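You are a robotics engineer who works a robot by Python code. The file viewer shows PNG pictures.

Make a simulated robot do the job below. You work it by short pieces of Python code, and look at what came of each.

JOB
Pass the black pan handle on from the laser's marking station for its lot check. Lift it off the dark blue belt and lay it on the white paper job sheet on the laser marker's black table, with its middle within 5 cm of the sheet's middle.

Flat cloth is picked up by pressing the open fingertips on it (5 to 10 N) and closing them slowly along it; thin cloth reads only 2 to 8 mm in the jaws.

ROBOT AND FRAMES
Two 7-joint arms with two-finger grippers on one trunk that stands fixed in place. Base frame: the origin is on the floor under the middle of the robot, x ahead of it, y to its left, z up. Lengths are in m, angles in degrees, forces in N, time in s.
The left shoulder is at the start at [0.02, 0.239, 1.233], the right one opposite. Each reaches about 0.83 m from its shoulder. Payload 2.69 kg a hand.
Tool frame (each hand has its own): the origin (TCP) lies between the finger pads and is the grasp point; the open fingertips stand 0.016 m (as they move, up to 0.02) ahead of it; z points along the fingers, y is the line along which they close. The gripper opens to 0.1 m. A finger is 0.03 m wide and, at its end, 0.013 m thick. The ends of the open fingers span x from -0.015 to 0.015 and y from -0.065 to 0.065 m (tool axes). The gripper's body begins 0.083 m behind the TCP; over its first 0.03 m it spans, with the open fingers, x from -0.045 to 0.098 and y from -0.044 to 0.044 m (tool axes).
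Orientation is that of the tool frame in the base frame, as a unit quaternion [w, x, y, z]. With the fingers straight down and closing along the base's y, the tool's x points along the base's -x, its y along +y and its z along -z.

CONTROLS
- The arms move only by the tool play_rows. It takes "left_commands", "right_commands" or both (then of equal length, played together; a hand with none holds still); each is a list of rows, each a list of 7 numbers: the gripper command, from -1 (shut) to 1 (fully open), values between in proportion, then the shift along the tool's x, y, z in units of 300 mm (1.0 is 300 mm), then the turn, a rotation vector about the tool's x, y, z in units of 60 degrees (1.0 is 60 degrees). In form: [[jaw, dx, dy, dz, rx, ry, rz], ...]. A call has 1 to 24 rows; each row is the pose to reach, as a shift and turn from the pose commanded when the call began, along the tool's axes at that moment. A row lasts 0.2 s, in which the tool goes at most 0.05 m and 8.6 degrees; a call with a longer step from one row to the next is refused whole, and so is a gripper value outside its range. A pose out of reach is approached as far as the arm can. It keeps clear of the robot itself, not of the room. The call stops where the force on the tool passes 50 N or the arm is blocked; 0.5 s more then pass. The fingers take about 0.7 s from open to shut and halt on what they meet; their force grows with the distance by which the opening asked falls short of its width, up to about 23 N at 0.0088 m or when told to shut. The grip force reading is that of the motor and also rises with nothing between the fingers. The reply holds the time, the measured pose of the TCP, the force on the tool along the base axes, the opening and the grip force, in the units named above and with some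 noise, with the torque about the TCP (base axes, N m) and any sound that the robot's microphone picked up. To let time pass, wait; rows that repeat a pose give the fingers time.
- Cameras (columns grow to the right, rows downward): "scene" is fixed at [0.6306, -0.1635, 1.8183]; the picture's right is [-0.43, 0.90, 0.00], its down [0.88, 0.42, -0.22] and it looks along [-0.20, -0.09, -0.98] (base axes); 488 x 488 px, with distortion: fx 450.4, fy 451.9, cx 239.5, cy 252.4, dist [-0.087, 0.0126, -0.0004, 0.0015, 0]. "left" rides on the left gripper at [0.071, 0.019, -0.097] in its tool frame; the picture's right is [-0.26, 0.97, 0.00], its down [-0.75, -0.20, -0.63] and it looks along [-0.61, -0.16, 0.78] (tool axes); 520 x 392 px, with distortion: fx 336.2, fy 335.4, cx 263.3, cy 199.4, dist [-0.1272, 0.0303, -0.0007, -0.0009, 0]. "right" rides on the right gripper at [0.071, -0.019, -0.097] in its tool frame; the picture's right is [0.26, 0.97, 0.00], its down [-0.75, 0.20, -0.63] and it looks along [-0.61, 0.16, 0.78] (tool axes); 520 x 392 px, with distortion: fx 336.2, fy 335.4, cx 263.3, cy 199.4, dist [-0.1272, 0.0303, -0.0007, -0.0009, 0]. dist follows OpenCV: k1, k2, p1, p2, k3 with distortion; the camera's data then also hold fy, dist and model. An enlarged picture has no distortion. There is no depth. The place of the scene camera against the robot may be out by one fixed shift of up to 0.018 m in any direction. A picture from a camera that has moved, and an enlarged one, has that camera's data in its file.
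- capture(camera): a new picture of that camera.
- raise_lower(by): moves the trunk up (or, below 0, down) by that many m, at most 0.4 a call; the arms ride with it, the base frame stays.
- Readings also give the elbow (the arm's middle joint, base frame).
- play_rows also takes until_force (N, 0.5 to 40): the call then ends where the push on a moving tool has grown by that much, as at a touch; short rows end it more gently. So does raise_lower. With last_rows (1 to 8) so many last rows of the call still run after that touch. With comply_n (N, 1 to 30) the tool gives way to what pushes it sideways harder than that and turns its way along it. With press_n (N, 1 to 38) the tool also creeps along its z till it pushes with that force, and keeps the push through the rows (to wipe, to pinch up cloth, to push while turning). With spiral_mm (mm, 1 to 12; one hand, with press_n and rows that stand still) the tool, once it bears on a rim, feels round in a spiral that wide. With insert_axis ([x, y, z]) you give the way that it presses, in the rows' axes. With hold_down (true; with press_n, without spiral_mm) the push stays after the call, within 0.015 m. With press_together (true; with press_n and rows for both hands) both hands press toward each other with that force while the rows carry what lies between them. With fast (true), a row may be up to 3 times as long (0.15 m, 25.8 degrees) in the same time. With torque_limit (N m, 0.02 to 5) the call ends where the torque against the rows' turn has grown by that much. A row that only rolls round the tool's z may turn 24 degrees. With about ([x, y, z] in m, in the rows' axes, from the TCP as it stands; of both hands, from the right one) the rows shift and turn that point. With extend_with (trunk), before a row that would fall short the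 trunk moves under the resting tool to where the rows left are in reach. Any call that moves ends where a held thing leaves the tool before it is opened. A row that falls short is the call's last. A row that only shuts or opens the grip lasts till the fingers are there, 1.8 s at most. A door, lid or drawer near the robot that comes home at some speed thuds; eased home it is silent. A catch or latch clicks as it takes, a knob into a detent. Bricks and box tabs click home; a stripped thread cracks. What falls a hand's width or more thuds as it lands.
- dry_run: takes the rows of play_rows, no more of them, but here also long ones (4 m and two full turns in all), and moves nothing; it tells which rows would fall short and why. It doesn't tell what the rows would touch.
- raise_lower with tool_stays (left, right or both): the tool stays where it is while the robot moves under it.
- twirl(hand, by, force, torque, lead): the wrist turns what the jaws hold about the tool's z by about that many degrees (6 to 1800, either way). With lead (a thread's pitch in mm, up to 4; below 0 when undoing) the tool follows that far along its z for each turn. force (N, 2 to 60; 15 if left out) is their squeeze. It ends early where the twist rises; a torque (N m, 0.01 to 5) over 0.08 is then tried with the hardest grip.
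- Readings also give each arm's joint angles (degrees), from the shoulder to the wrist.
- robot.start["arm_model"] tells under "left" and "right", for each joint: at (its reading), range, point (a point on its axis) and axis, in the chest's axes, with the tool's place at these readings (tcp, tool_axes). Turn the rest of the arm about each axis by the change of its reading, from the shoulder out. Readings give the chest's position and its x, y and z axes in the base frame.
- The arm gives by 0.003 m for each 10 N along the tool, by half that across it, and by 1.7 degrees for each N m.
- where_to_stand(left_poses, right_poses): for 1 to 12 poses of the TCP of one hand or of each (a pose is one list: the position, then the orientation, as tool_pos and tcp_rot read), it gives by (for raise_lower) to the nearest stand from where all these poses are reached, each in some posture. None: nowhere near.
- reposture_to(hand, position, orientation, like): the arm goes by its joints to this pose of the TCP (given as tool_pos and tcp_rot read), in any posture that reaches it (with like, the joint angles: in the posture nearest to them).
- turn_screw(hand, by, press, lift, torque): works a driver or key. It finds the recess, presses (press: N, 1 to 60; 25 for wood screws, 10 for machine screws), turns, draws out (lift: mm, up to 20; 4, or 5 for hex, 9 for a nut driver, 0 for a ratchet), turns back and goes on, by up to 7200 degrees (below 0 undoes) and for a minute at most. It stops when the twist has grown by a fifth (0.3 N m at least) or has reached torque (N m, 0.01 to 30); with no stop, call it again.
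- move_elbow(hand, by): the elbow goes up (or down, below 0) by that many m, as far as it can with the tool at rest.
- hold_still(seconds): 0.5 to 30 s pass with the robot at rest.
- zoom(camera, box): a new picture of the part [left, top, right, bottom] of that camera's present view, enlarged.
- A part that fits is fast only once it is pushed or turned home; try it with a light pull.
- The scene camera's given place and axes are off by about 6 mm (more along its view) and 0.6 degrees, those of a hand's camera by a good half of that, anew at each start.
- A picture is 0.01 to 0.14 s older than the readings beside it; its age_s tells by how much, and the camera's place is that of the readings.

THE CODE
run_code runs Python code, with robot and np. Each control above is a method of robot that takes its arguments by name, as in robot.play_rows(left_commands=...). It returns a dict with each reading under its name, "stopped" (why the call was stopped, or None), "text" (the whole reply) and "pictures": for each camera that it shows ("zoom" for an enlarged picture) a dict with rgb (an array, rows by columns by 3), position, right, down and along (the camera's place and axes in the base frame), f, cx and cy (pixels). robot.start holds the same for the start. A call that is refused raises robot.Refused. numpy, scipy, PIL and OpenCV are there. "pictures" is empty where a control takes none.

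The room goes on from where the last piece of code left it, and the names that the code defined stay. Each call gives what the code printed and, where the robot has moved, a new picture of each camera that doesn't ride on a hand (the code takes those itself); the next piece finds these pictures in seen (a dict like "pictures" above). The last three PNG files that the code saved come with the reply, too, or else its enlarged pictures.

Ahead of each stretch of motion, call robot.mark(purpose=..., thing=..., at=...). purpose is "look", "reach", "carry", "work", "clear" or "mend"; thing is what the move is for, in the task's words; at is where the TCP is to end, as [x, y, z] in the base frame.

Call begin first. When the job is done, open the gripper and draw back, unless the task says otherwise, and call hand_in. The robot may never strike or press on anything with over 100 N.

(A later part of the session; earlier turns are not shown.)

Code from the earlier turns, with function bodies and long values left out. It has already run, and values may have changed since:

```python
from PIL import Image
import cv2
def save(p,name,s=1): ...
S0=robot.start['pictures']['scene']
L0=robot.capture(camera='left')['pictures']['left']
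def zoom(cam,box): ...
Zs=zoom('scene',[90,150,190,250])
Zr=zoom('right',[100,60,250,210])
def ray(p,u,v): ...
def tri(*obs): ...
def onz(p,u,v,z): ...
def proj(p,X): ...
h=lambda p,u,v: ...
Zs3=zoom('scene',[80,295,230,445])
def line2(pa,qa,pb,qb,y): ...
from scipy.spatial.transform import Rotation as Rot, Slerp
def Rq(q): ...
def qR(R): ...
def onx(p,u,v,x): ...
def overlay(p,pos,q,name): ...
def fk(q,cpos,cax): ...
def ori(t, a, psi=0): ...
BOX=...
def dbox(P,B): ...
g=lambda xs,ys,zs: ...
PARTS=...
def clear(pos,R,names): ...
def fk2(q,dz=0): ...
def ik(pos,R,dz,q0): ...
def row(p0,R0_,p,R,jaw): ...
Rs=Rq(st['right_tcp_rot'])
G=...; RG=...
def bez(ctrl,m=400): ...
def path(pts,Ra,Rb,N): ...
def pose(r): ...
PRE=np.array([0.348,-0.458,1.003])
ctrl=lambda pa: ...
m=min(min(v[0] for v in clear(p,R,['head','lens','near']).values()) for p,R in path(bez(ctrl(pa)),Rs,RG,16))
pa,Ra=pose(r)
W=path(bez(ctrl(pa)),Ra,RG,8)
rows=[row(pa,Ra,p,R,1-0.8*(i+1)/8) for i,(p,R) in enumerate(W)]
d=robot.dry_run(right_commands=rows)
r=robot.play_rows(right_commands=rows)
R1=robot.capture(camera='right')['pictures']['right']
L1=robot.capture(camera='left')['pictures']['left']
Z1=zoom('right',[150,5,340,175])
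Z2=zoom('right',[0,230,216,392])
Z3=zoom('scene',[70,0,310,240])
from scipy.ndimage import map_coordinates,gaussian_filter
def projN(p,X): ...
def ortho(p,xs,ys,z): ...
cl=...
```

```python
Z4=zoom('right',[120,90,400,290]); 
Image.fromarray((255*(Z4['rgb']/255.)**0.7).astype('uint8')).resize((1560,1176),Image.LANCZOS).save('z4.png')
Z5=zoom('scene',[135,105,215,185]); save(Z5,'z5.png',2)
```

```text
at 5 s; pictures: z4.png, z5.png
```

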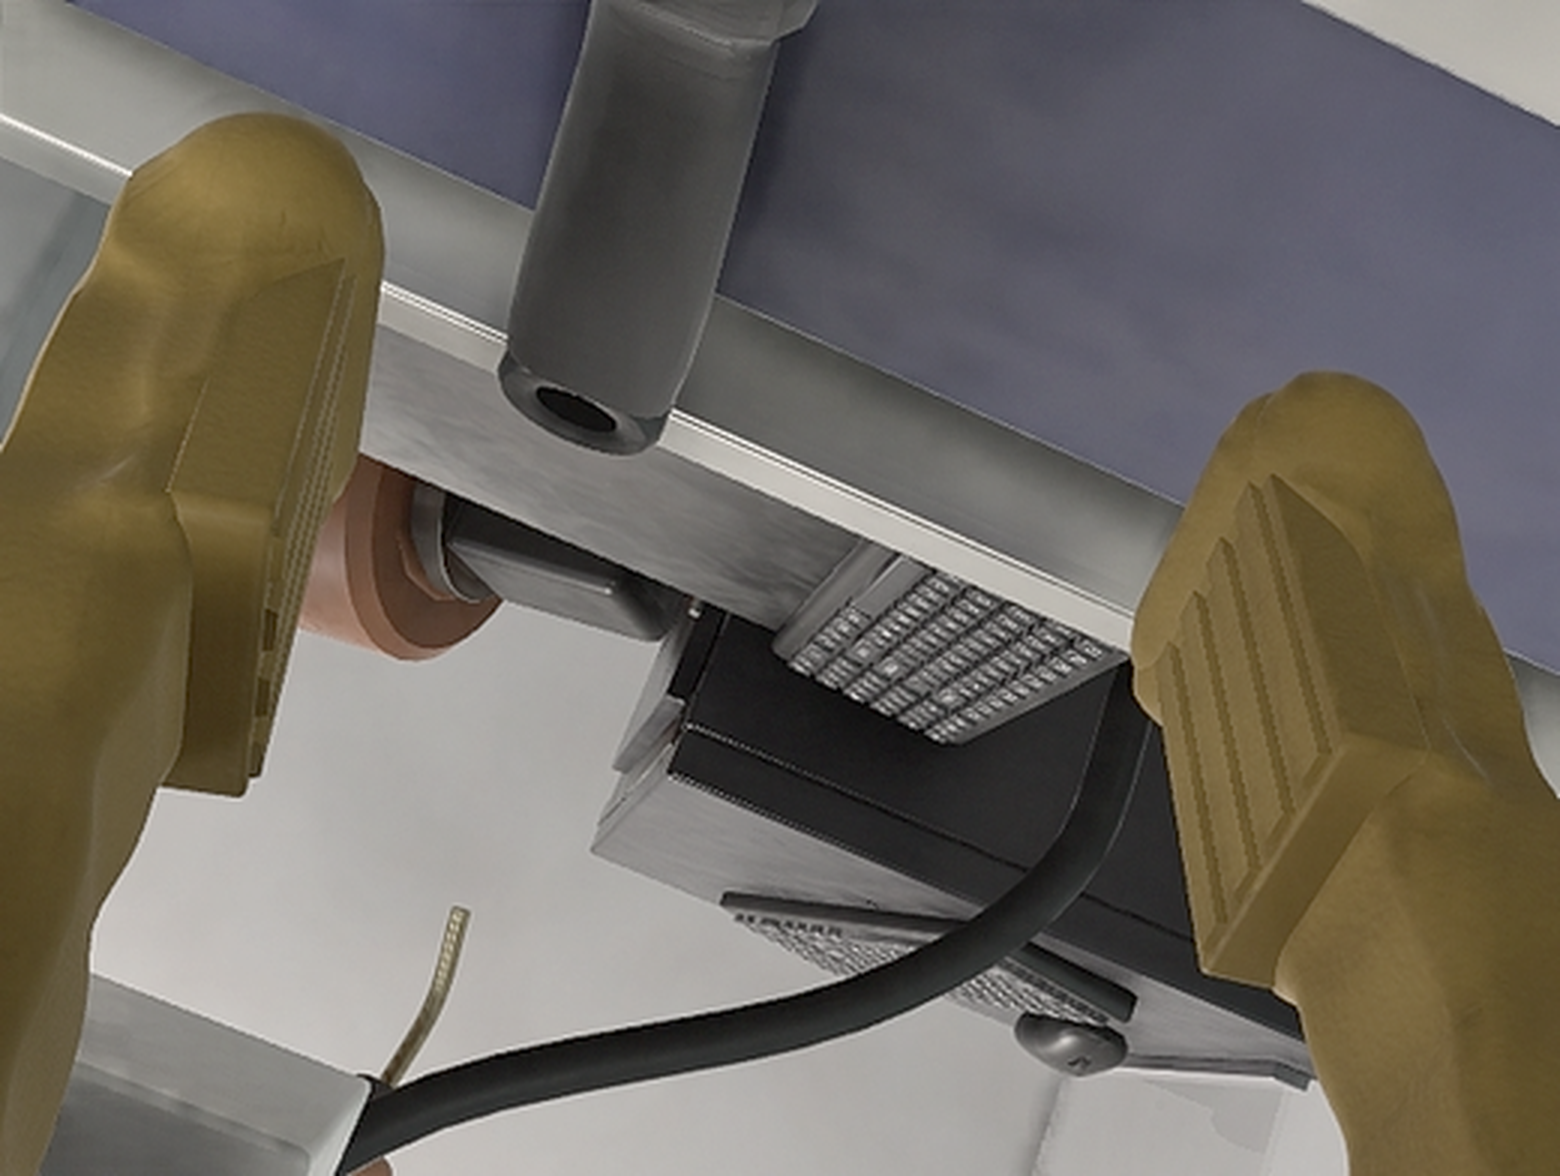

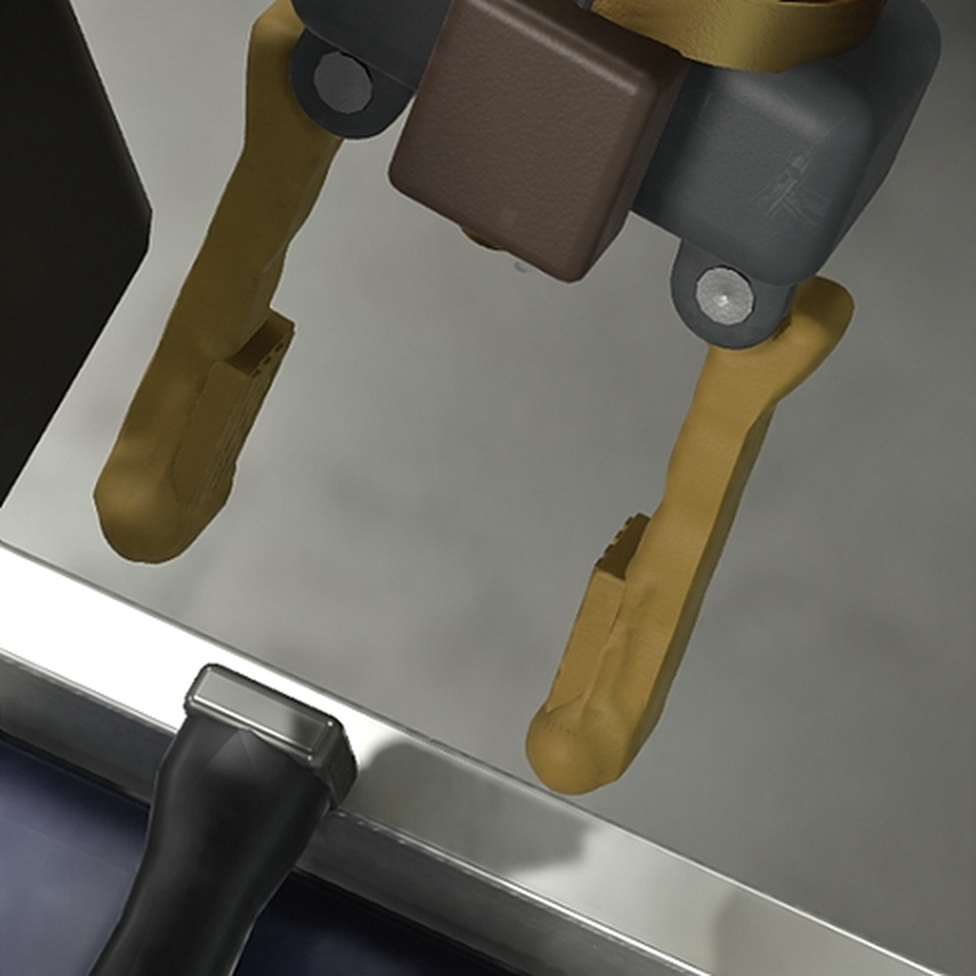

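```python
pc,Rc=pose(r)
def intool(p,pc,Rc,mirror=False):
    M=np.array([1,-1 if mirror else 1,1]);q=dict(p)
    q['position']=Rc.inv().apply(p['position']-pc)*M
    for k in ('right','down','along'): q[k]=Rc.inv().apply(p[k])*M
    return q
A=intool(Z4,pc,Rc);B=intool(Z4,pc,Rc,True)
t3=lambda p,u,v:(p,(u-1)/3,(v-1)/3)
print('front +x',tri(t3(A,1275,476),t3(B,345,259)))
print('rear +x',tri(t3(A,1345,745),t3(B,272,520)))
print('rear -x',tri(t3(A,1208,975),t3(B,245,795)))
print('tip ball',tri(t3(A,1335,470),t3(B,265,220)))
BOX['lens']=([0.38,-0.585,1.08],[0.465,-0.495,1.11]);BOX['head']=([0.348,-0.60,1.103],[0.497,-0.477,1.24])
BOX['near']=([0.348,-0.8,0.6],[0.368,0.1,0.931]);BOX['far']=([0.533,-0.8,0.6],[0.553,0.1,0.931])
for x in (0.404,0.41):
  for t in (34,36,38):
    for a in (0,4,8,12):
        print(x,t,a,clear(np.array([x,-0.4868+0.011*np.sin(np.radians(a)),0.939]),ori(t,a),['head','lens','near']))
```

```text
front +x (array([0.0104, 0.033 , 0.0104]), [0.0, 0.0])
rear +x (array([ 0.01  ,  0.0314, -0.018 ]), [0.0, 0.0])
rear -x (array([-0.0102,  0.0311, -0.0189]), [0.0001, 0.0001])
tip ball (array([0.0098, 0.039 , 0.0144]), [0.0001, 0.0001])
0.404 34 0 {'head': (0.007, 'ring'), 'lens': (0.012, 'plug'), 'near': (0.02, 'fing')}
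0.404 34 4 {'head': (0.008, 'ring'), 'lens': (0.011, 'plug'), 'near': (0.018, 'fing')}
0.404 34 8 {'head': (0.009, 'ring'), 'lens': (0.014, 'plug'), 'near': (0.014, 'fing')}
0.404 34 12 {'head': (0.014, 'ring'), 'lens': (0.022, 'plug'), 'near': (0.012, 'fing')}
0.404 36 0 {'head': (0.013, 'ring'), 'lens': (0.017, 'plug'), 'near': (0.019, 'fing')}
0.404 36 4 {'head': (0.013, 'ring'), 'lens': (0.016, 'plug'), 'near': (0.017, 'fing')}
0.404 36 8 {'head': (0.015, 'ring'), 'lens': (0.018, 'plug'), 'near': (0.014, 'fing')}
0.404 36 12 {'head': (0.019, 'ring'), 'lens': (0.024, 'plug'), 'near': (0.011, 'fing')}
0.404 38 0 {'head': (0.019, 'ring'), 'lens': (0.021, 'plug'), 'near': (0.019, 'fing')}
0.404 38 4 {'head': (0.019, 'ring'), 'lens': (0.021, 'plug'), 'near': (0.016, 'fing')}
0.404 38 8 {'head': (0.02, 'ring'), 'lens': (0.022, 'plug'), 'near': (0.013, 'fing')}
0.404 38 12 {'head': (0.024, 'ring'), 'lens': (0.026, 'plug'), 'near': (0.01, 'fing')}
0.41 34 0 {'head': (0.002, 'ring'), 'lens': (0.008, 'plug'), 'near': (0.025, 'fing')}
0.41 34 4 {'head': (0.003, 'ring'), 'lens': (0.007, 'plug'), 'near': (0.022, 'fing')}
0.41 34 8 {'head': (0.005, 'ring'), 'lens': (0.011, 'plug'), 'near': (0.019, 'fing')}
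0.41 34 12 {'head': (0.009, 'ring'), 'lens': (0.02, 'plug'), 'near': (0.017, 'fing')}
0.41 36 0 {'head': (0.008, 'ring'), 'lens': (0.012, 'plug'), 'near': (0.024, 'fing')}
0.41 36 4 {'head': (0.008, 'ring'), 'lens': (0.011, 'plug'), 'near': (0.021, 'fing')}
0.41 36 8 {'head': (0.01, 'ring'), 'lens': (0.014, 'plug'), 'near': (0.018, 'fing')}
0.41 36 12 {'head': (0.014, 'ring'), 'lens': (0.021, 'plug'), 'near': (0.016, 'fing')}
0.41 38 0 {'head': (0.014, 'ring'), 'lens': (0.016, 'plug'), 'near': (0.023, 'fing')}
0.41 38 4 {'head': (0.014, 'ring'), 'lens': (0.016, 'plug'), 'near': (0.02, 'fing')}
0.41 38 8 {'head': (0.016, 'ring'), 'lens': (0.017, 'plug'), 'near': (0.018, 'fing')}
0.41 38 12 {'head': (0.02, 'ring'), 'lens': (0.024, 'plug'), 'near': (0.016, 'fing')}
at 5 s; pictures: none, as the robot has not moved
```

```python
G=np.array([0.405,-0.4865,0.9395]);RG=ori(38,2)
PARTS['fing']=(np.r_[g((-.015,.015,5),(-.045,-.028,4),(-.08,.02,15)),g((-.015,.015,5),(.028,.045,4),(-.08,.02,15))],0)
BOX['cap']=([0.36,-0.502,0.929],[0.385,-0.472,0.952])
W=path(bez([pc,[0.35,-0.485,0.98],[0.375,-0.4865,0.962],G]),Rc,RG,7)
for p,R in W: print(p.round(3),clear(p,R,['head','lens','near','cap']))
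assert min(min(v[0] for v in clear(p,R,['head','lens','near','cap']).values()) for p,R in W)>=0.009
rows=[row(pc,Rc,p,R,0.2) for p,R in W]
d=robot.dry_run(right_commands=rows);print(d['text'])
assert 'every row is in reach' in d['text']
robot.mark(purpose='reach',thing='black pan handle',at=G.tolist())
r=robot.play_rows(right_commands=rows)
def show(r): print(r['stopped'],{k:v for k,v in r.items() if k.startswith('right') or k in('time_s','chest position') or 'sound' in k})
show(r)
R2=robot.capture(camera='right')['pictures']['right']; save(R2,'r2.png',2)
Z6=zoom('scene',[80,70,250,240]); save(Z6,'z6.png',2)
```

```text
[ 0.349 -0.463  1.   ] {'head': (0.023, 'plug'), 'lens': (0.055, 'fing'), 'near': (0.035, 'fing'), 'cap': (0.031, 'fing')}
[ 0.352 -0.472  0.99 ] {'head': (0.019, 'plug'), 'lens': (0.051, 'plug'), 'near': (0.026, 'fing'), 'cap': (0.019, 'fing')}
[ 0.361 -0.48   0.977] {'head': (0.02, 'plug'), 'lens': (0.039, 'plug'), 'near': (0.015, 'fing'), 'cap': (0.01, 'fing')}
[ 0.374 -0.485  0.964] {'head': (0.018, 'plug'), 'lens': (0.029, 'plug'), 'near': (0.008, 'fing'), 'cap': (0.012, 'fing')}
[ 0.388 -0.486  0.952] {'head': (0.018, 'plug'), 'lens': (0.025, 'plug'), 'near': (0.012, 'fing'), 'cap': (0.012, 'fing')}
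[ 0.399 -0.486  0.944] {'head': (0.02, 'ring'), 'lens': (0.021, 'plug'), 'near': (0.016, 'fing'), 'cap': (0.012, 'fing')}
[ 0.405 -0.486  0.94 ] {'head': (0.018, 'ring'), 'lens': (0.02, 'plug'), 'near': (0.018, 'fing'), 'cap': (0.012, 'fing')}
Traceback (most recent call last):
  File "code16", line 7, in <module>
    assert min(min(v[0] for v in clear(p,R,['head','lens','near','cap']).values()) for p,R in W)>=0.009
           ^^^^^^^^^^^^^^^^^^^^^^^^^^^^^^^^^^^^^^^^^^^^^^^^^^^^^^^^^^^^^^^^^^^^^^^^^^^^^^^^^^^^^^^^^^^^
AssertionError
at 5 s; pictures: none, as the robot has not moved
```

```python
W=path(bez([pc,[0.352,-0.486,0.984],[0.379,-0.4865,0.964],G]),Rc,RG,7)
for p,R in W: print(p.round(3),clear(p,R,['head','lens','near','cap']))
assert min(min(v[0] for v in clear(p,R,['head','lens','near','cap']).values()) for p,R in W)>=0.009
rows=[row(pc,Rc,p,R,0.2) for p,R in W]
d=robot.dry_run(right_commands=rows);print(d['text'])
assert 'every row is in reach' in d['text']
robot.mark(purpose='reach',thing='black pan handle',at=G.tolist())
r=robot.play_rows(right_commands=rows)
def show(r): print(r['stopped'],{k:v for k,v in r.items() if k.startswith('right') or k in('time_s','chest position') or 'sound' in k})
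show(r)
R2=robot.capture(camera='right')['pictures']['right']; save(R2,'r2.png',2)
Z6=zoom('scene',[80,70,250,240]); save(Z6,'z6.png',2)
```

```text
[ 0.349 -0.464  1.   ] {'head': (0.022, 'plug'), 'lens': (0.054, 'fing'), 'near': (0.036, 'fing'), 'cap': (0.031, 'fing')}
[ 0.354 -0.473  0.991] {'head': (0.017, 'plug'), 'lens': (0.049, 'plug'), 'near': (0.028, 'fing'), 'cap': (0.02, 'fing')}
[ 0.363 -0.481  0.979] {'head': (0.017, 'plug'), 'lens': (0.036, 'plug'), 'near': (0.017, 'fing'), 'cap': (0.012, 'fing')}
[ 0.376 -0.485  0.966] {'head': (0.015, 'plug'), 'lens': (0.026, 'plug'), 'near': (0.01, 'fing'), 'cap': (0.012, 'fing')}
[ 0.389 -0.486  0.954] {'head': (0.017, 'plug'), 'lens': (0.023, 'plug'), 'near': (0.014, 'fing'), 'cap': (0.012, 'fing')}
[ 0.4   -0.486  0.945] {'head': (0.019, 'ring'), 'lens': (0.021, 'plug'), 'near': (0.017, 'fing'), 'cap': (0.012, 'fing')}
[ 0.405 -0.486  0.94 ] {'head': (0.018, 'ring'), 'lens': (0.02, 'plug'), 'near': (0.018, 'fing'), 'cap': (0.012, 'fing')}
every row is in reach
None {'time_s': 7.4, 'right_tool_pos': [0.4057, -0.4865, 0.9388], 'right_tcp_rot': [0.325, -0.007, 0.946, -0.017], 'right_contact_force': [0.3, -1.1, -0.1], 'right_ft_torque': [0.02, -0.02, -0.01], 'right_opening': 0.0605, 'right_grasp_force': 0.1, 'right_joint angles': [144.7, 13.4, -45.0, 124.6, 108.7, -40.6, -142.0], 'right_elbow': [0.2121, -0.3348, 1.3614], "right joints allow a turn about the tool's z of": [360.0, -80.0], 'chest position': [0.0195, -0.0005, 1.1218]}
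at 7 s; pictures: scene, r2.png, z6.png
```

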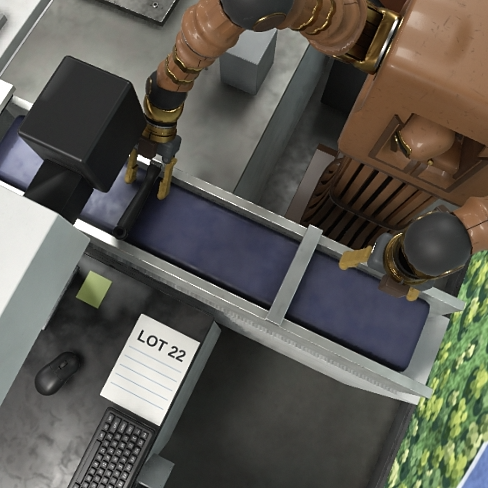

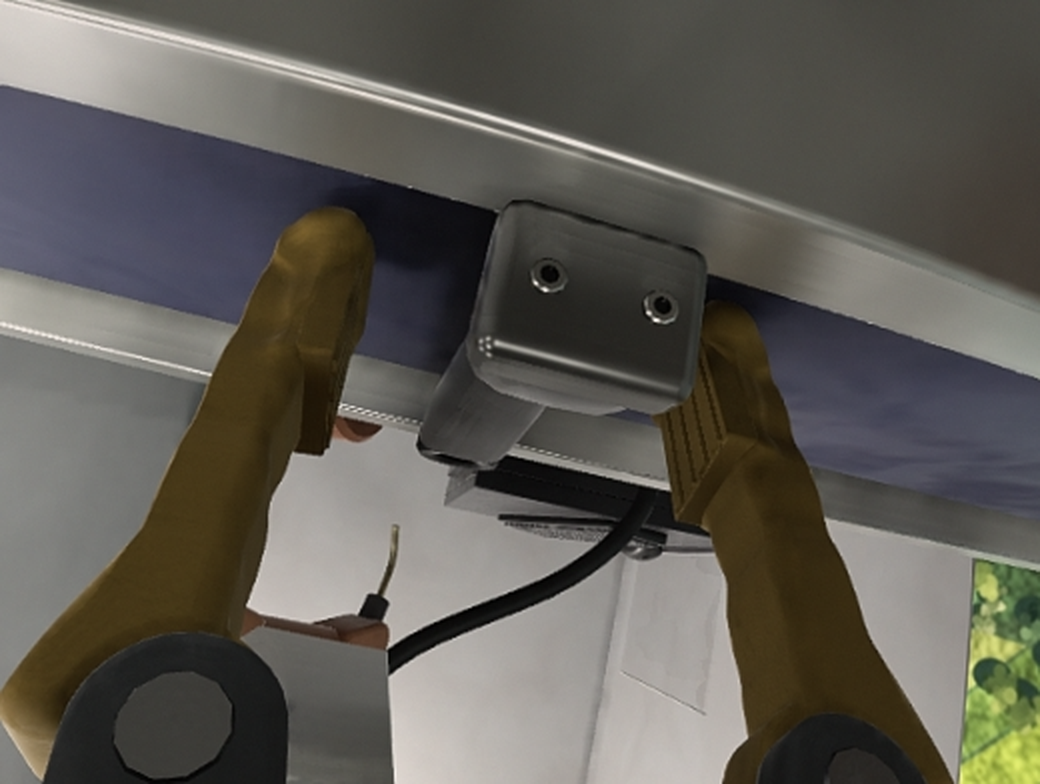

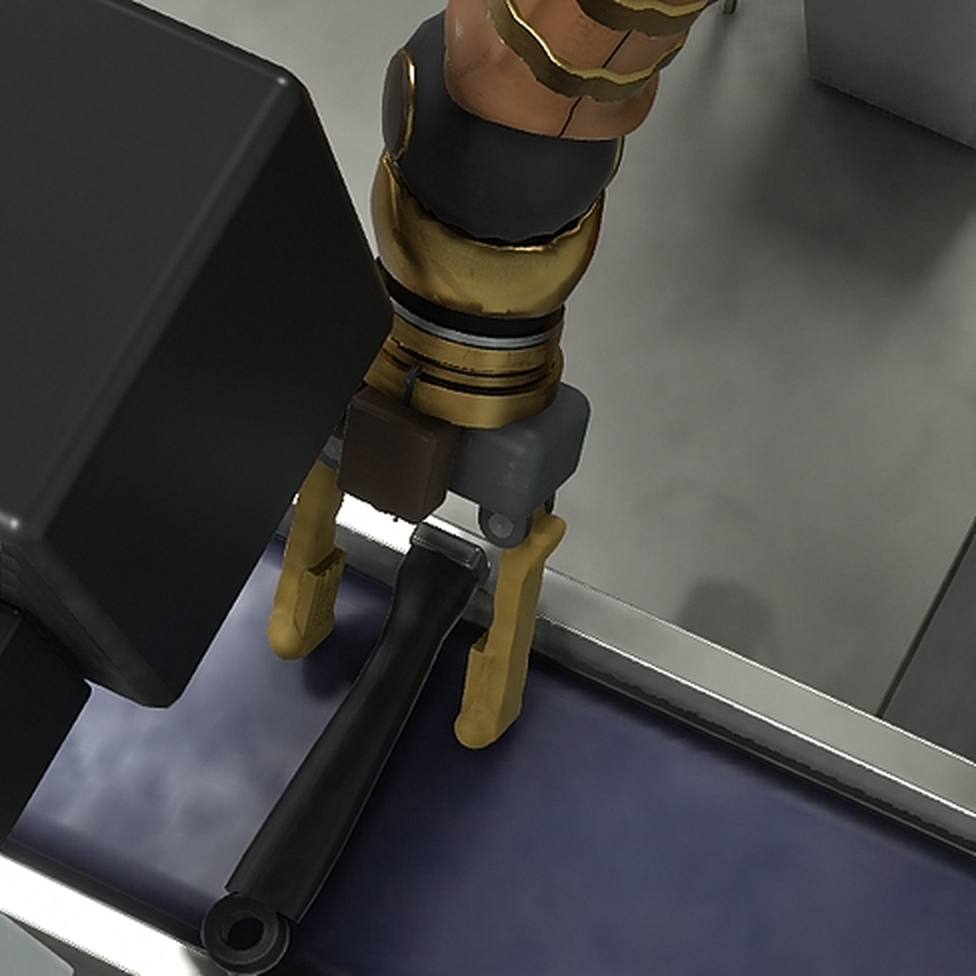

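```python
r=robot.play_rows(right_commands=[[j,0,0,0,0,0,0] for j in (-0.4,-1,-1)])
show(r)
R3=robot.capture(camera='right')['pictures']['right']; save(R3,'r3.png',2)
Z7=zoom('scene',[90,130,210,250]); save(Z7,'z7.png',2)
pg,Rg=pose(r)
```

```text
None {'time_s': 8.5, 'right_tool_pos': [0.4054, -0.4867, 0.9386], 'right_tcp_rot': [0.323, -0.006, 0.946, -0.017], 'right_contact_force': [-1.4, 0.8, -0.2], 'right_mean force': [-0.26, 0.08, 0.14], 'right_ft_torque': [-0.02, -0.02, 0.01], 'right_opening': 0.0209, 'right_grasp_force': 22.8, 'right_joint angles': [144.7, 13.4, -45.0, 124.7, 108.7, -40.5, -141.8], 'right_elbow': [0.2121, -0.3348, 1.3614], "right joints allow a turn about the tool's z of": [360.0, -80.0], 'chest position': [0.0196, -0.0006, 1.1218]}
at 9 s; pictures: scene, r3.png, z7.png
```

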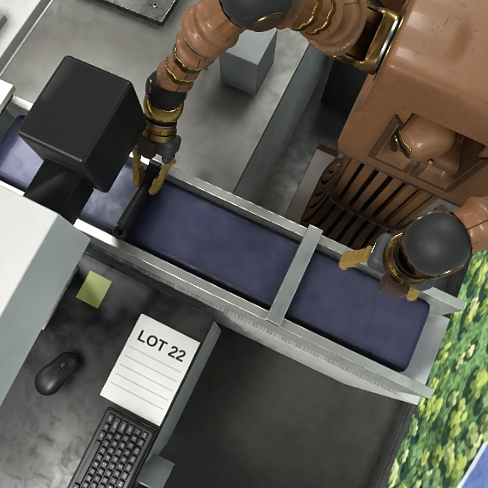

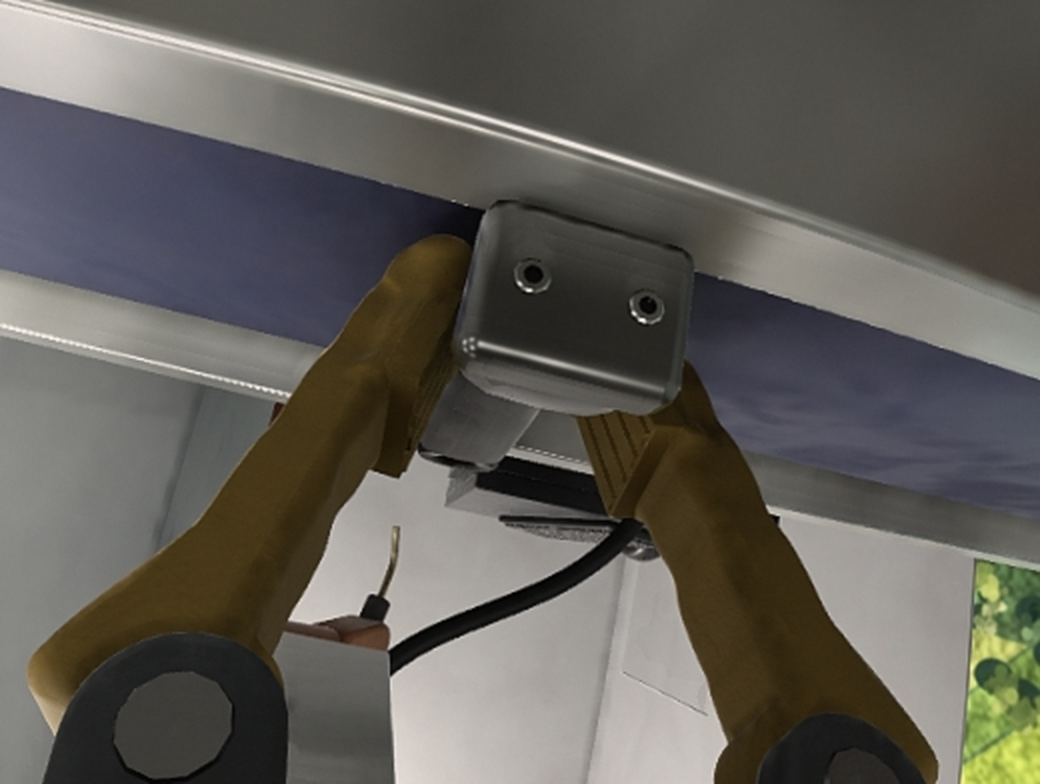

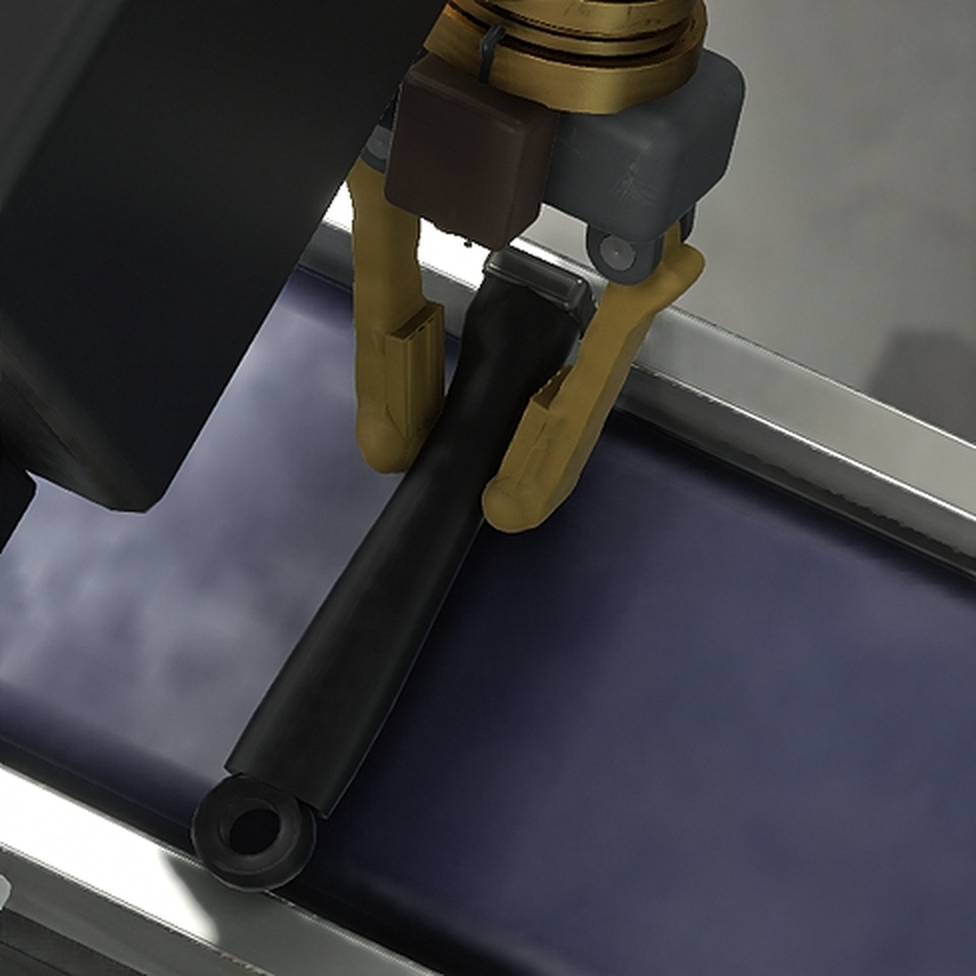

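```python
T=np.array([0.728,-0.329,0.803])
UP=np.array([0.415,-0.375,1.005])
W=path(bez([pg,pg+[-0.034,0.004,0.04],[0.375,-0.42,0.995],UP]),Rg,ori(38,1),8)
for p,R in W: print(p.round(3),clear(p,R,['head','lens','near']))
assert min(min(v[0] for v in clear(p,R,['head','lens','near']).values()) for p,R in W)>=0.012
rows=[row(pg,Rg,p,R,-1) for p,R in W]
d=robot.dry_run(right_commands=rows+[row(pg,Rg,p,ori(36,0),-1) for p in ([0.55,-0.33,1.01],[0.72,-0.329,0.97],[0.728,-0.329,0.88],T)]);print(d['text'])
assert 'every row is in reach' in d['text']
robot.mark(purpose='carry',thing='black pan handle',at=T.tolist())
r=robot.play_rows(right_commands=rows);show(r)
R4=robot.capture(camera='right')['pictures']['right']; save(R4,'r4.png',2)
Z8=zoom('scene',[100,110,270,280]); save(Z8,'z8.png',2)
L4=robot.capture(camera='left')['pictures']['left']; save(L4,'l4.png',2)
```

```text
[ 0.399 -0.485  0.946] {'head': (0.018, 'ring'), 'lens': (0.019, 'plug'), 'near': (0.018, 'fing')}
[ 0.39  -0.478  0.959] {'head': (0.012, 'plug'), 'lens': (0.019, 'plug'), 'near': (0.019, 'fing')}
[ 0.383 -0.462  0.974] {'head': (0.005, 'plug'), 'lens': (0.022, 'plug'), 'near': (0.023, 'fing')}
[ 0.383 -0.44   0.986] {'head': (0.016, 'body'), 'lens': (0.03, 'body'), 'near': (0.033, 'fing')}
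[ 0.389 -0.417  0.994] {'head': (0.018, 'body'), 'lens': (0.04, 'body'), 'near': (0.043, 'fing')}
[ 0.399 -0.397  1.   ] {'head': (0.037, 'body'), 'lens': (0.055, 'body'), 'near': (0.053, 'fing')}
[ 0.409 -0.382  1.003] {'head': (0.051, 'body'), 'lens': (0.068, 'body'), 'near': (0.062, 'fing')}
[ 0.415 -0.375  1.005] {'head': (0.058, 'body'), 'lens': (0.075, 'body'), 'near': (0.068, 'fing')}
Traceback (most recent call last):
  File "code19", line 6, in <module>
    assert min(min(v[0] for v in clear(p,R,['head','lens','near']).values()) for p,R in W)>=0.012
           ^^^^^^^^^^^^^^^^^^^^^^^^^^^^^^^^^^^^^^^^^^^^^^^^^^^^^^^^^^^^^^^^^^^^^^^^^^^^^^^^^^^^^^
AssertionError
at 9 s; pictures: none, as the robot has not moved
```

```python
UP=np.array([0.415,-0.37,0.998])
W=path(bez([pg,pg+[-0.028,0.001,0.033],[0.378,-0.45,0.968],[0.385,-0.40,0.982],UP]),Rg,ori(38,1),8)
for p,R in W: print(p.round(3),clear(p,R,['head','lens','near']))
assert min(min(v[0] for v in clear(p,R,['head','lens','near']).values()) for p,R in W)>=0.012
rows=[row(pg,Rg,p,R,-1) for p,R in W]
d=robot.dry_run(right_commands=rows+[row(pg,Rg,p,ori(36,0),-1) for p in ([0.55,-0.33,1.01],[0.72,-0.329,0.97],[0.728,-0.329,0.88],T)]);print(d['text'])
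assert 'every row is in reach' in d['text']
robot.mark(purpose='carry',thing='black pan handle',at=T.tolist())
r=robot.play_rows(right_commands=rows);show(r)
R4=robot.capture(camera='right')['pictures']['right']; save(R4,'r4.png',2)
Z8=zoom('scene',[100,110,270,280]); save(Z8,'z8.png',2)
L4=robot.capture(camera='left')['pictures']['left']; save(L4,'l4.png',2)
```

```text
[ 0.399 -0.486  0.946] {'head': (0.018, 'ring'), 'lens': (0.02, 'plug'), 'near': (0.018, 'fing')}
[ 0.389 -0.478  0.958] {'head': (0.013, 'plug'), 'lens': (0.02, 'plug'), 'near': (0.017, 'fing')}
[ 0.383 -0.459  0.968] {'head': (0.008, 'plug'), 'lens': (0.027, 'plug'), 'near': (0.019, 'fing')}
[ 0.385 -0.434  0.975] {'head': (0.021, 'body'), 'lens': (0.036, 'body'), 'near': (0.025, 'fing')}
[ 0.391 -0.41   0.982] {'head': (0.026, 'body'), 'lens': (0.047, 'body'), 'near': (0.034, 'fing')}
[ 0.4   -0.39   0.989] {'head': (0.043, 'body'), 'lens': (0.061, 'body'), 'near': (0.045, 'fing')}
[ 0.409 -0.377  0.995] {'head': (0.056, 'body'), 'lens': (0.074, 'body'), 'near': (0.056, 'fing')}
[ 0.415 -0.37   0.998] {'head': (0.063, 'body'), 'lens': (0.08, 'body'), 'near': (0.063, 'fing')}
Traceback (most recent call last):
  File "code20", line 5, in <module>
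    assert min(min(v[0] for v in clear(p,R,['head','lens','near']).values()) for p,R in W)>=0.012
           ^^^^^^^^^^^^^^^^^^^^^^^^^^^^^^^^^^^^^^^^^^^^^^^^^^^^^^^^^^^^^^^^^^^^^^^^^^^^^^^^^^^^^^
AssertionError
at 9 s; pictures: none, as the robot has not moved
```

```python
best=None
for x2 in (0.355,0.365,0.375):
  for z2 in (0.955,0.962,0.969):
    for x1 in (-0.028,-0.036):
      c=[pg,pg+[x1,0.001,0.032],[x2,-0.45,z2],[0.382,-0.40,0.98],UP]
      m=min(min(v[0] for v in clear(p,R,['head','lens','near']).values()) for p,R in path(bez(c),Rg,ori(38,1),24))
      if best is None or m>best[0]: best=(m,c)
print(best);assert best[0]>=0.012
W=path(bez(best[1]),Rg,ori(38,1),8)
for p,R in W: print(p.round(3),clear(p,R,['head','lens','near']))
rows=[row(pg,Rg,p,R,-1) for p,R in W]
d=robot.dry_run(right_commands=rows+[row(pg,Rg,p,ori(36,0),-1) for p in ([0.55,-0.33,1.01],[0.72,-0.329,0.97],[0.728,-0.329,0.88],T)]);print(d['text'])
assert 'every row is in reach' in d['text']
robot.mark(purpose='carry',thing='black pan handle',at=T.tolist())
r=robot.play_rows(right_commands=rows);show(r)
R4=robot.capture(camera='right')['pictures']['right']; save(R4,'r4.png',2)
Z8=zoom('scene',[100,110,270,280]); save(Z8,'z8.png',2)
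L4=robot.capture(camera='left')['pictures']['left']; save(L4,'l4.png',2)
```

```text
(0.013, [array([ 0.4054, -0.4867,  0.9386]), array([ 0.3774, -0.4857,  0.9706]), [0.365, -0.45, 0.962], [0.382, -0.4, 0.98], array([ 0.415, -0.37 ,  0.998])])
[ 0.399 -0.486  0.946] {'head': (0.018, 'ring'), 'lens': (0.02, 'plug'), 'near': (0.017, 'fing')}
[ 0.387 -0.478  0.957] {'head': (0.015, 'plug'), 'lens': (0.023, 'plug'), 'near': (0.015, 'fing')}
[ 0.379 -0.458  0.965] {'head': (0.014, 'plug'), 'lens': (0.031, 'plug'), 'near': (0.014, 'fing')}
[ 0.379 -0.433  0.972] {'head': (0.027, 'body'), 'lens': (0.042, 'body'), 'near': (0.019, 'fing')}
[ 0.387 -0.409  0.98 ] {'head': (0.029, 'body'), 'lens': (0.05, 'body'), 'near': (0.03, 'fing')}
[ 0.398 -0.39   0.988] {'head': (0.044, 'body'), 'lens': (0.063, 'body'), 'near': (0.043, 'fing')}
[ 0.408 -0.376  0.994] {'head': (0.057, 'body'), 'lens': (0.074, 'body'), 'near': (0.056, 'fing')}
[ 0.415 -0.37   0.998] {'head': (0.063, 'body'), 'lens': (0.08, 'body'), 'near': (0.063, 'fing')}
every row is in reach
None {'time_s': 10.5, 'right_tool_pos': [0.4129, -0.3679, 0.9986], 'right_tcp_rot': [0.326, -0.004, 0.945, -0.007], 'right_contact_force': [0.2, -0.5, -1.5], 'right_ft_torque': [-0.01, 0.05, -0.01], 'right_opening': 0.0209, 'right_grasp_force': 23.7, 'right_joint angles': [157.0, -5.3, -33.7, 137.5, 112.5, -34.0, -130.2], 'right_elbow': [0.1699, -0.2243, 1.4107], "right joints allow a turn about the tool's z of": [360.0, -50.0], 'chest position': [0.0195, -0.0004, 1.1218]}
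at 11 s; pictures: scene, r4.png, z8.png, l4.png
```

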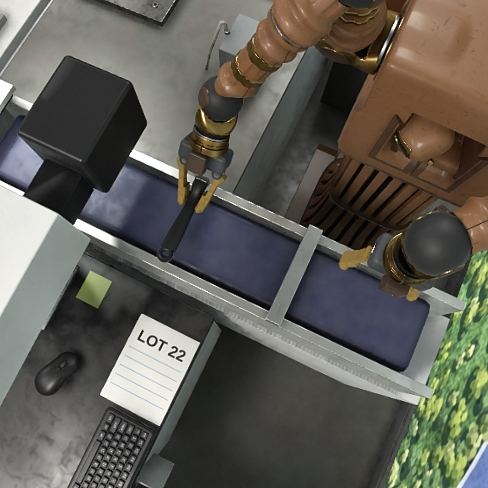

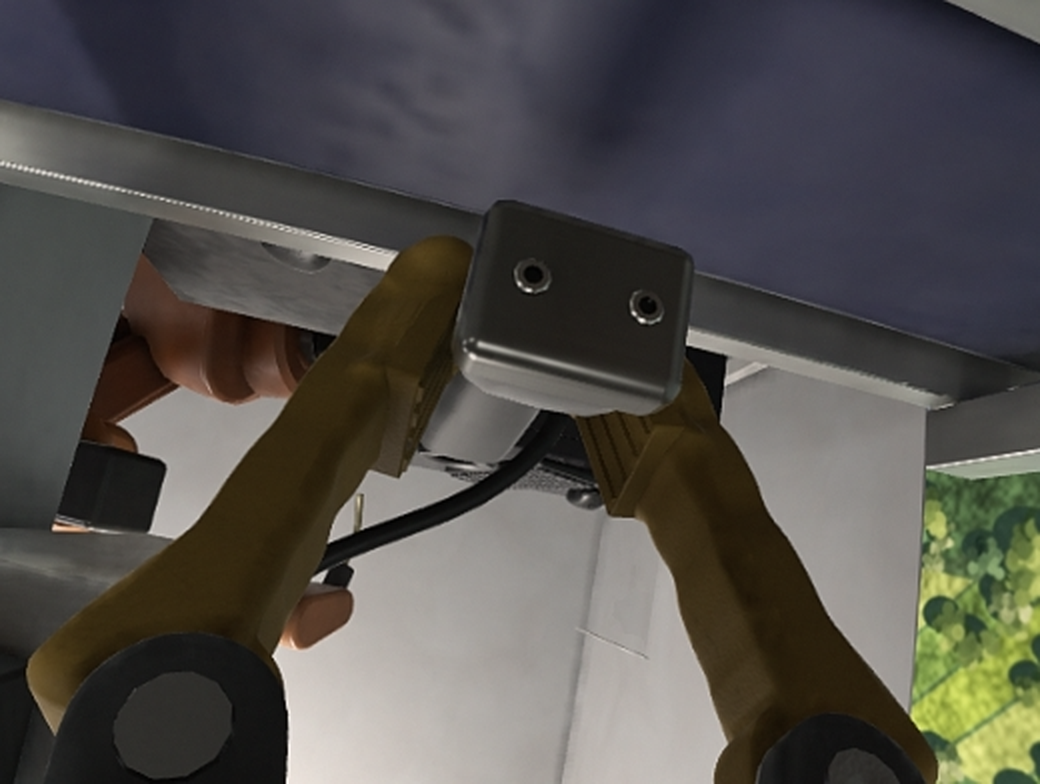

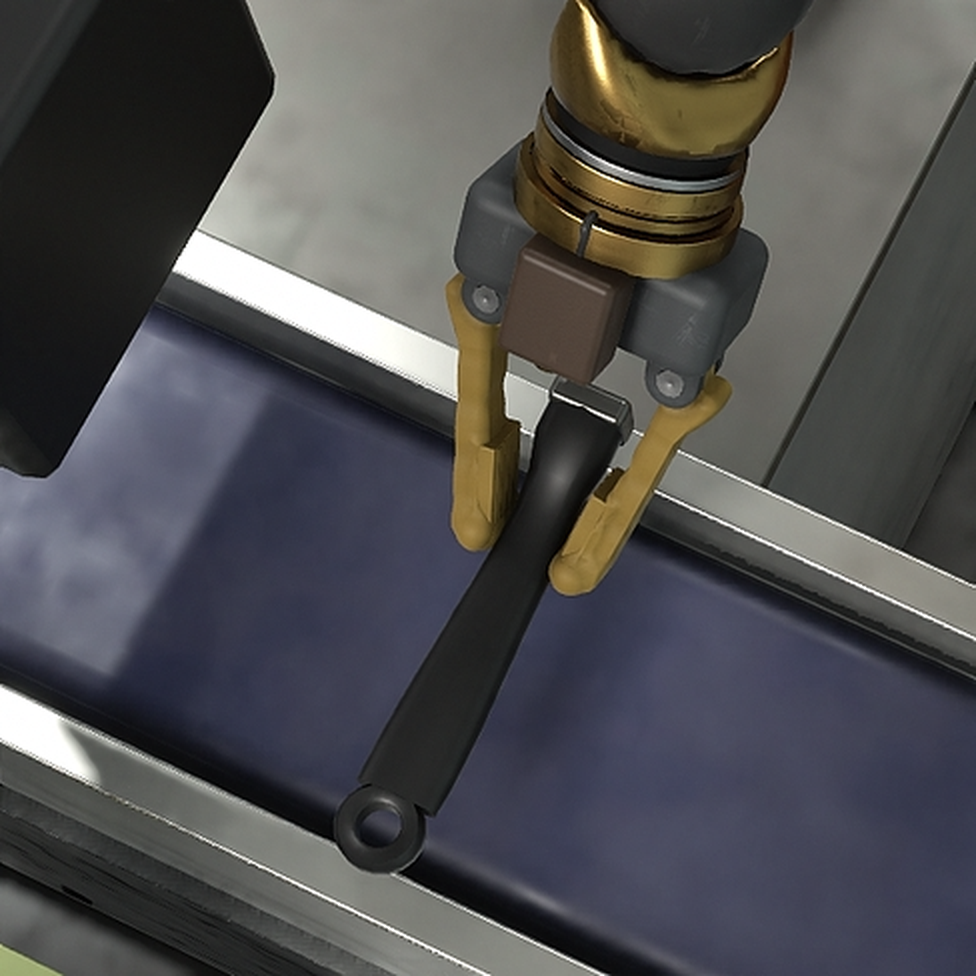

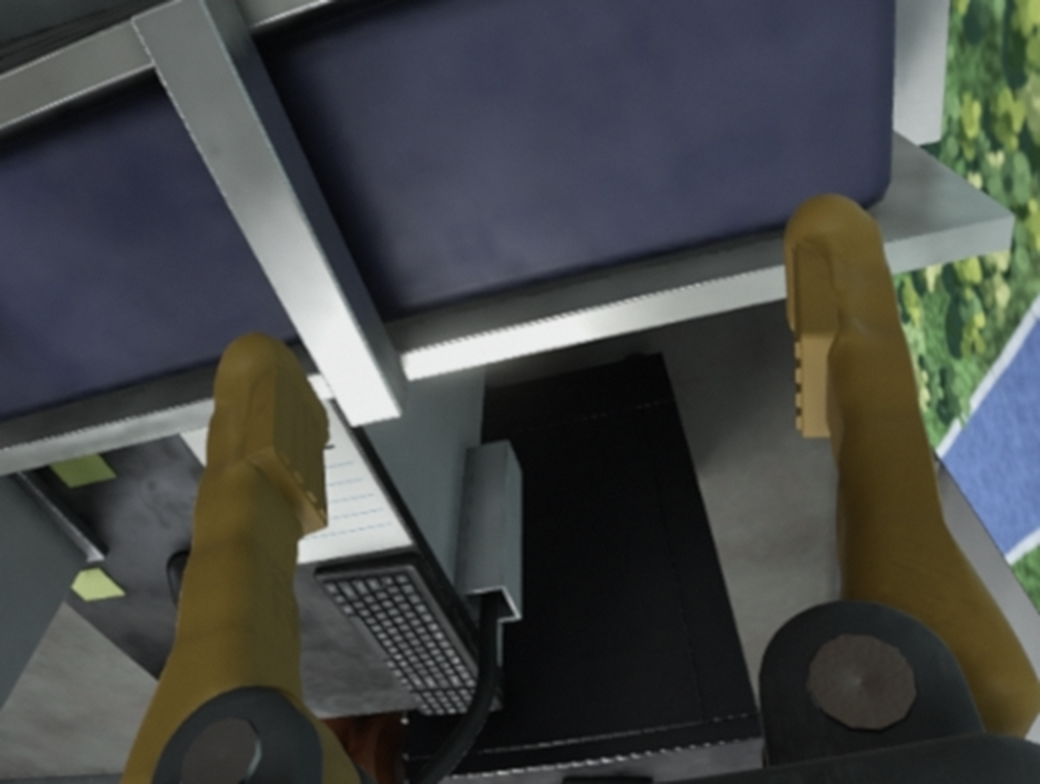

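```python
print('keyboard edge',onz(*h(Zs3,215,715),0.795),onz(*h(Zs3,485,855),0.795))
pc,Rc=pose(r)
T=np.array([0.723,-0.315,0.803]);RT=ori(34.5,1,-25)
HM=np.array([[0.360,-0.4875,0.94],[0.449,-0.487,0.920],[0.523,-0.4865,0.935]])
HT=Rg.inv().apply(HM-pg);print('handle at place',(RT.apply(HT)+T).round(3),clear(T,RT,['far']))
HV=np.array([0.723,-0.315,0.85])
pts=bez([pc,[0.53,-0.32,1.01],[0.735,-0.315,1.02],[0.728,-0.315,0.96],HV])
W=path(pts,Rc,RT,16)
sl=Slerp([0,1],Rot.concatenate([Rc,RT]))
W=[(p,sl(float(np.clip((p[0]-pc[0])/(0.72-pc[0]),0,1)))) for p,R in W]
for p,R in W: print(p.round(3),clear(p,R,['head','cab','far','near']))
assert min(min(v[0] for v in clear(p,R,['head','cab','far','near']).values()) for p,R in W)>=0.012
rows=[row(pc,Rc,p,R,-1) for p,R in W]
d=robot.dry_run(right_commands=rows+[row(pc,Rc,T-[0,0,0.008],RT,-1)]);print(d['text'])
assert 'every row is in reach' in d['text']
robot.mark(purpose='carry',thing='black pan handle',at=T.tolist())
r=robot.play_rows(right_commands=rows);show(r)
R5=robot.capture(camera='right')['pictures']['right']; save(R5,'r5.png',2)
Z9=zoom('scene',[80,230,300,450]); save(Z9,'z9.png',2)
L5=robot.capture(camera='left')['pictures']['left']; save(L5,'l5.png',2)
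```

```text
keyboard edge [ 0.8588 -0.3664  0.795 ] [ 0.8585 -0.2615  0.795 ]
handle at place [[ 0.682 -0.297  0.807]
 [ 0.762 -0.333  0.782]
 [ 0.829 -0.364  0.793]] {'far': (0.016, 'cam')}
[ 0.422 -0.364  0.999] {'head': (0.069, 'body'), 'cab': (0.16, 'fing'), 'far': (0.106, 'fing'), 'near': (0.07, 'fing')}
[ 0.438 -0.359  1.001] {'head': (0.075, 'body'), 'cab': (0.15, 'fing'), 'far': (0.093, 'fing'), 'near': (0.082, 'fing')}
[ 0.459 -0.352  1.003] {'head': (0.083, 'body'), 'cab': (0.139, 'fing'), 'far': (0.079, 'fing'), 'near': (0.079, 'cam')}
[ 0.486 -0.346  1.004] {'head': (0.09, 'body'), 'cab': (0.126, 'fing'), 'far': (0.064, 'fing'), 'near': (0.08, 'cam')}
[ 0.516 -0.339  1.005] {'head': (0.098, 'body'), 'cab': (0.116, 'fing'), 'far': (0.05, 'fing'), 'near': (0.084, 'cam')}
[ 0.549 -0.333  1.006] {'head': (0.107, 'body'), 'cab': (0.109, 'fing'), 'far': (0.049, 'fing'), 'near': (0.096, 'cam')}
[ 0.584 -0.328  1.004] {'head': (0.121, 'body'), 'cab': (0.109, 'fing'), 'far': (0.053, 'fing'), 'near': (0.117, 'cam')}
[ 0.62  -0.324  1.   ] {'head': (0.138, 'body'), 'cab': (0.115, 'fing'), 'far': (0.07, 'fing'), 'near': (0.142, 'cam')}
[ 0.655 -0.32   0.993] {'head': (0.157, 'body'), 'cab': (0.121, 'body'), 'far': (0.073, 'cam'), 'near': (0.168, 'cam')}
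[ 0.687 -0.317  0.978] {'head': (0.177, 'ball'), 'cab': (0.126, 'body'), 'far': (0.06, 'cam'), 'near': (0.189, 'cam')}
[ 0.71  -0.316  0.955] {'head': (0.193, 'ball'), 'cab': (0.132, 'body'), 'far': (0.044, 'cam'), 'near': (0.201, 'cam')}
[ 0.721 -0.315  0.926] {'head': (0.2, 'ball'), 'cab': (0.141, 'body'), 'far': (0.035, 'cam'), 'near': (0.204, 'cam')}
[ 0.724 -0.315  0.899] {'head': (0.204, 'ball'), 'cab': (0.149, 'body'), 'far': (0.024, 'cam'), 'near': (0.203, 'cam')}
[ 0.724 -0.315  0.877] {'head': (0.208, 'ball'), 'cab': (0.158, 'body'), 'far': (0.017, 'cam'), 'near': (0.202, 'cam')}
[ 0.723 -0.315  0.86 ] {'head': (0.212, 'ball'), 'cab': (0.166, 'body'), 'far': (0.017, 'cam'), 'near': (0.202, 'cam')}
[ 0.723 -0.315  0.85 ] {'head': (0.215, 'ball'), 'cab': (0.172, 'body'), 'far': (0.016, 'cam'), 'near': (0.201, 'cam')}
every row is in reach
None {'time_s': 14.6, 'right_tool_pos': [0.7218, -0.3166, 0.8495], 'right_tcp_rot': [0.286, 0.204, 0.933, -0.074], 'right_contact_force': [-0.3, -0.3, -1.3], 'right_ft_torque': [0.01, 0.05, -0.01], 'right_opening': 0.0209, 'right_grasp_force': 22.9, 'right_joint angles': [98.2, -13.6, -42.0, 48.8, 44.9, -28.4, 6.7], 'right_elbow': [0.3376, -0.1803, 1.1463], "right joints allow a turn about the tool's z of": [160.0, -210.0], 'chest position': [0.0198, -0.0006, 1.1216]}
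at 15 s; pictures: scene, r5.png, z9.png, l5.png
```

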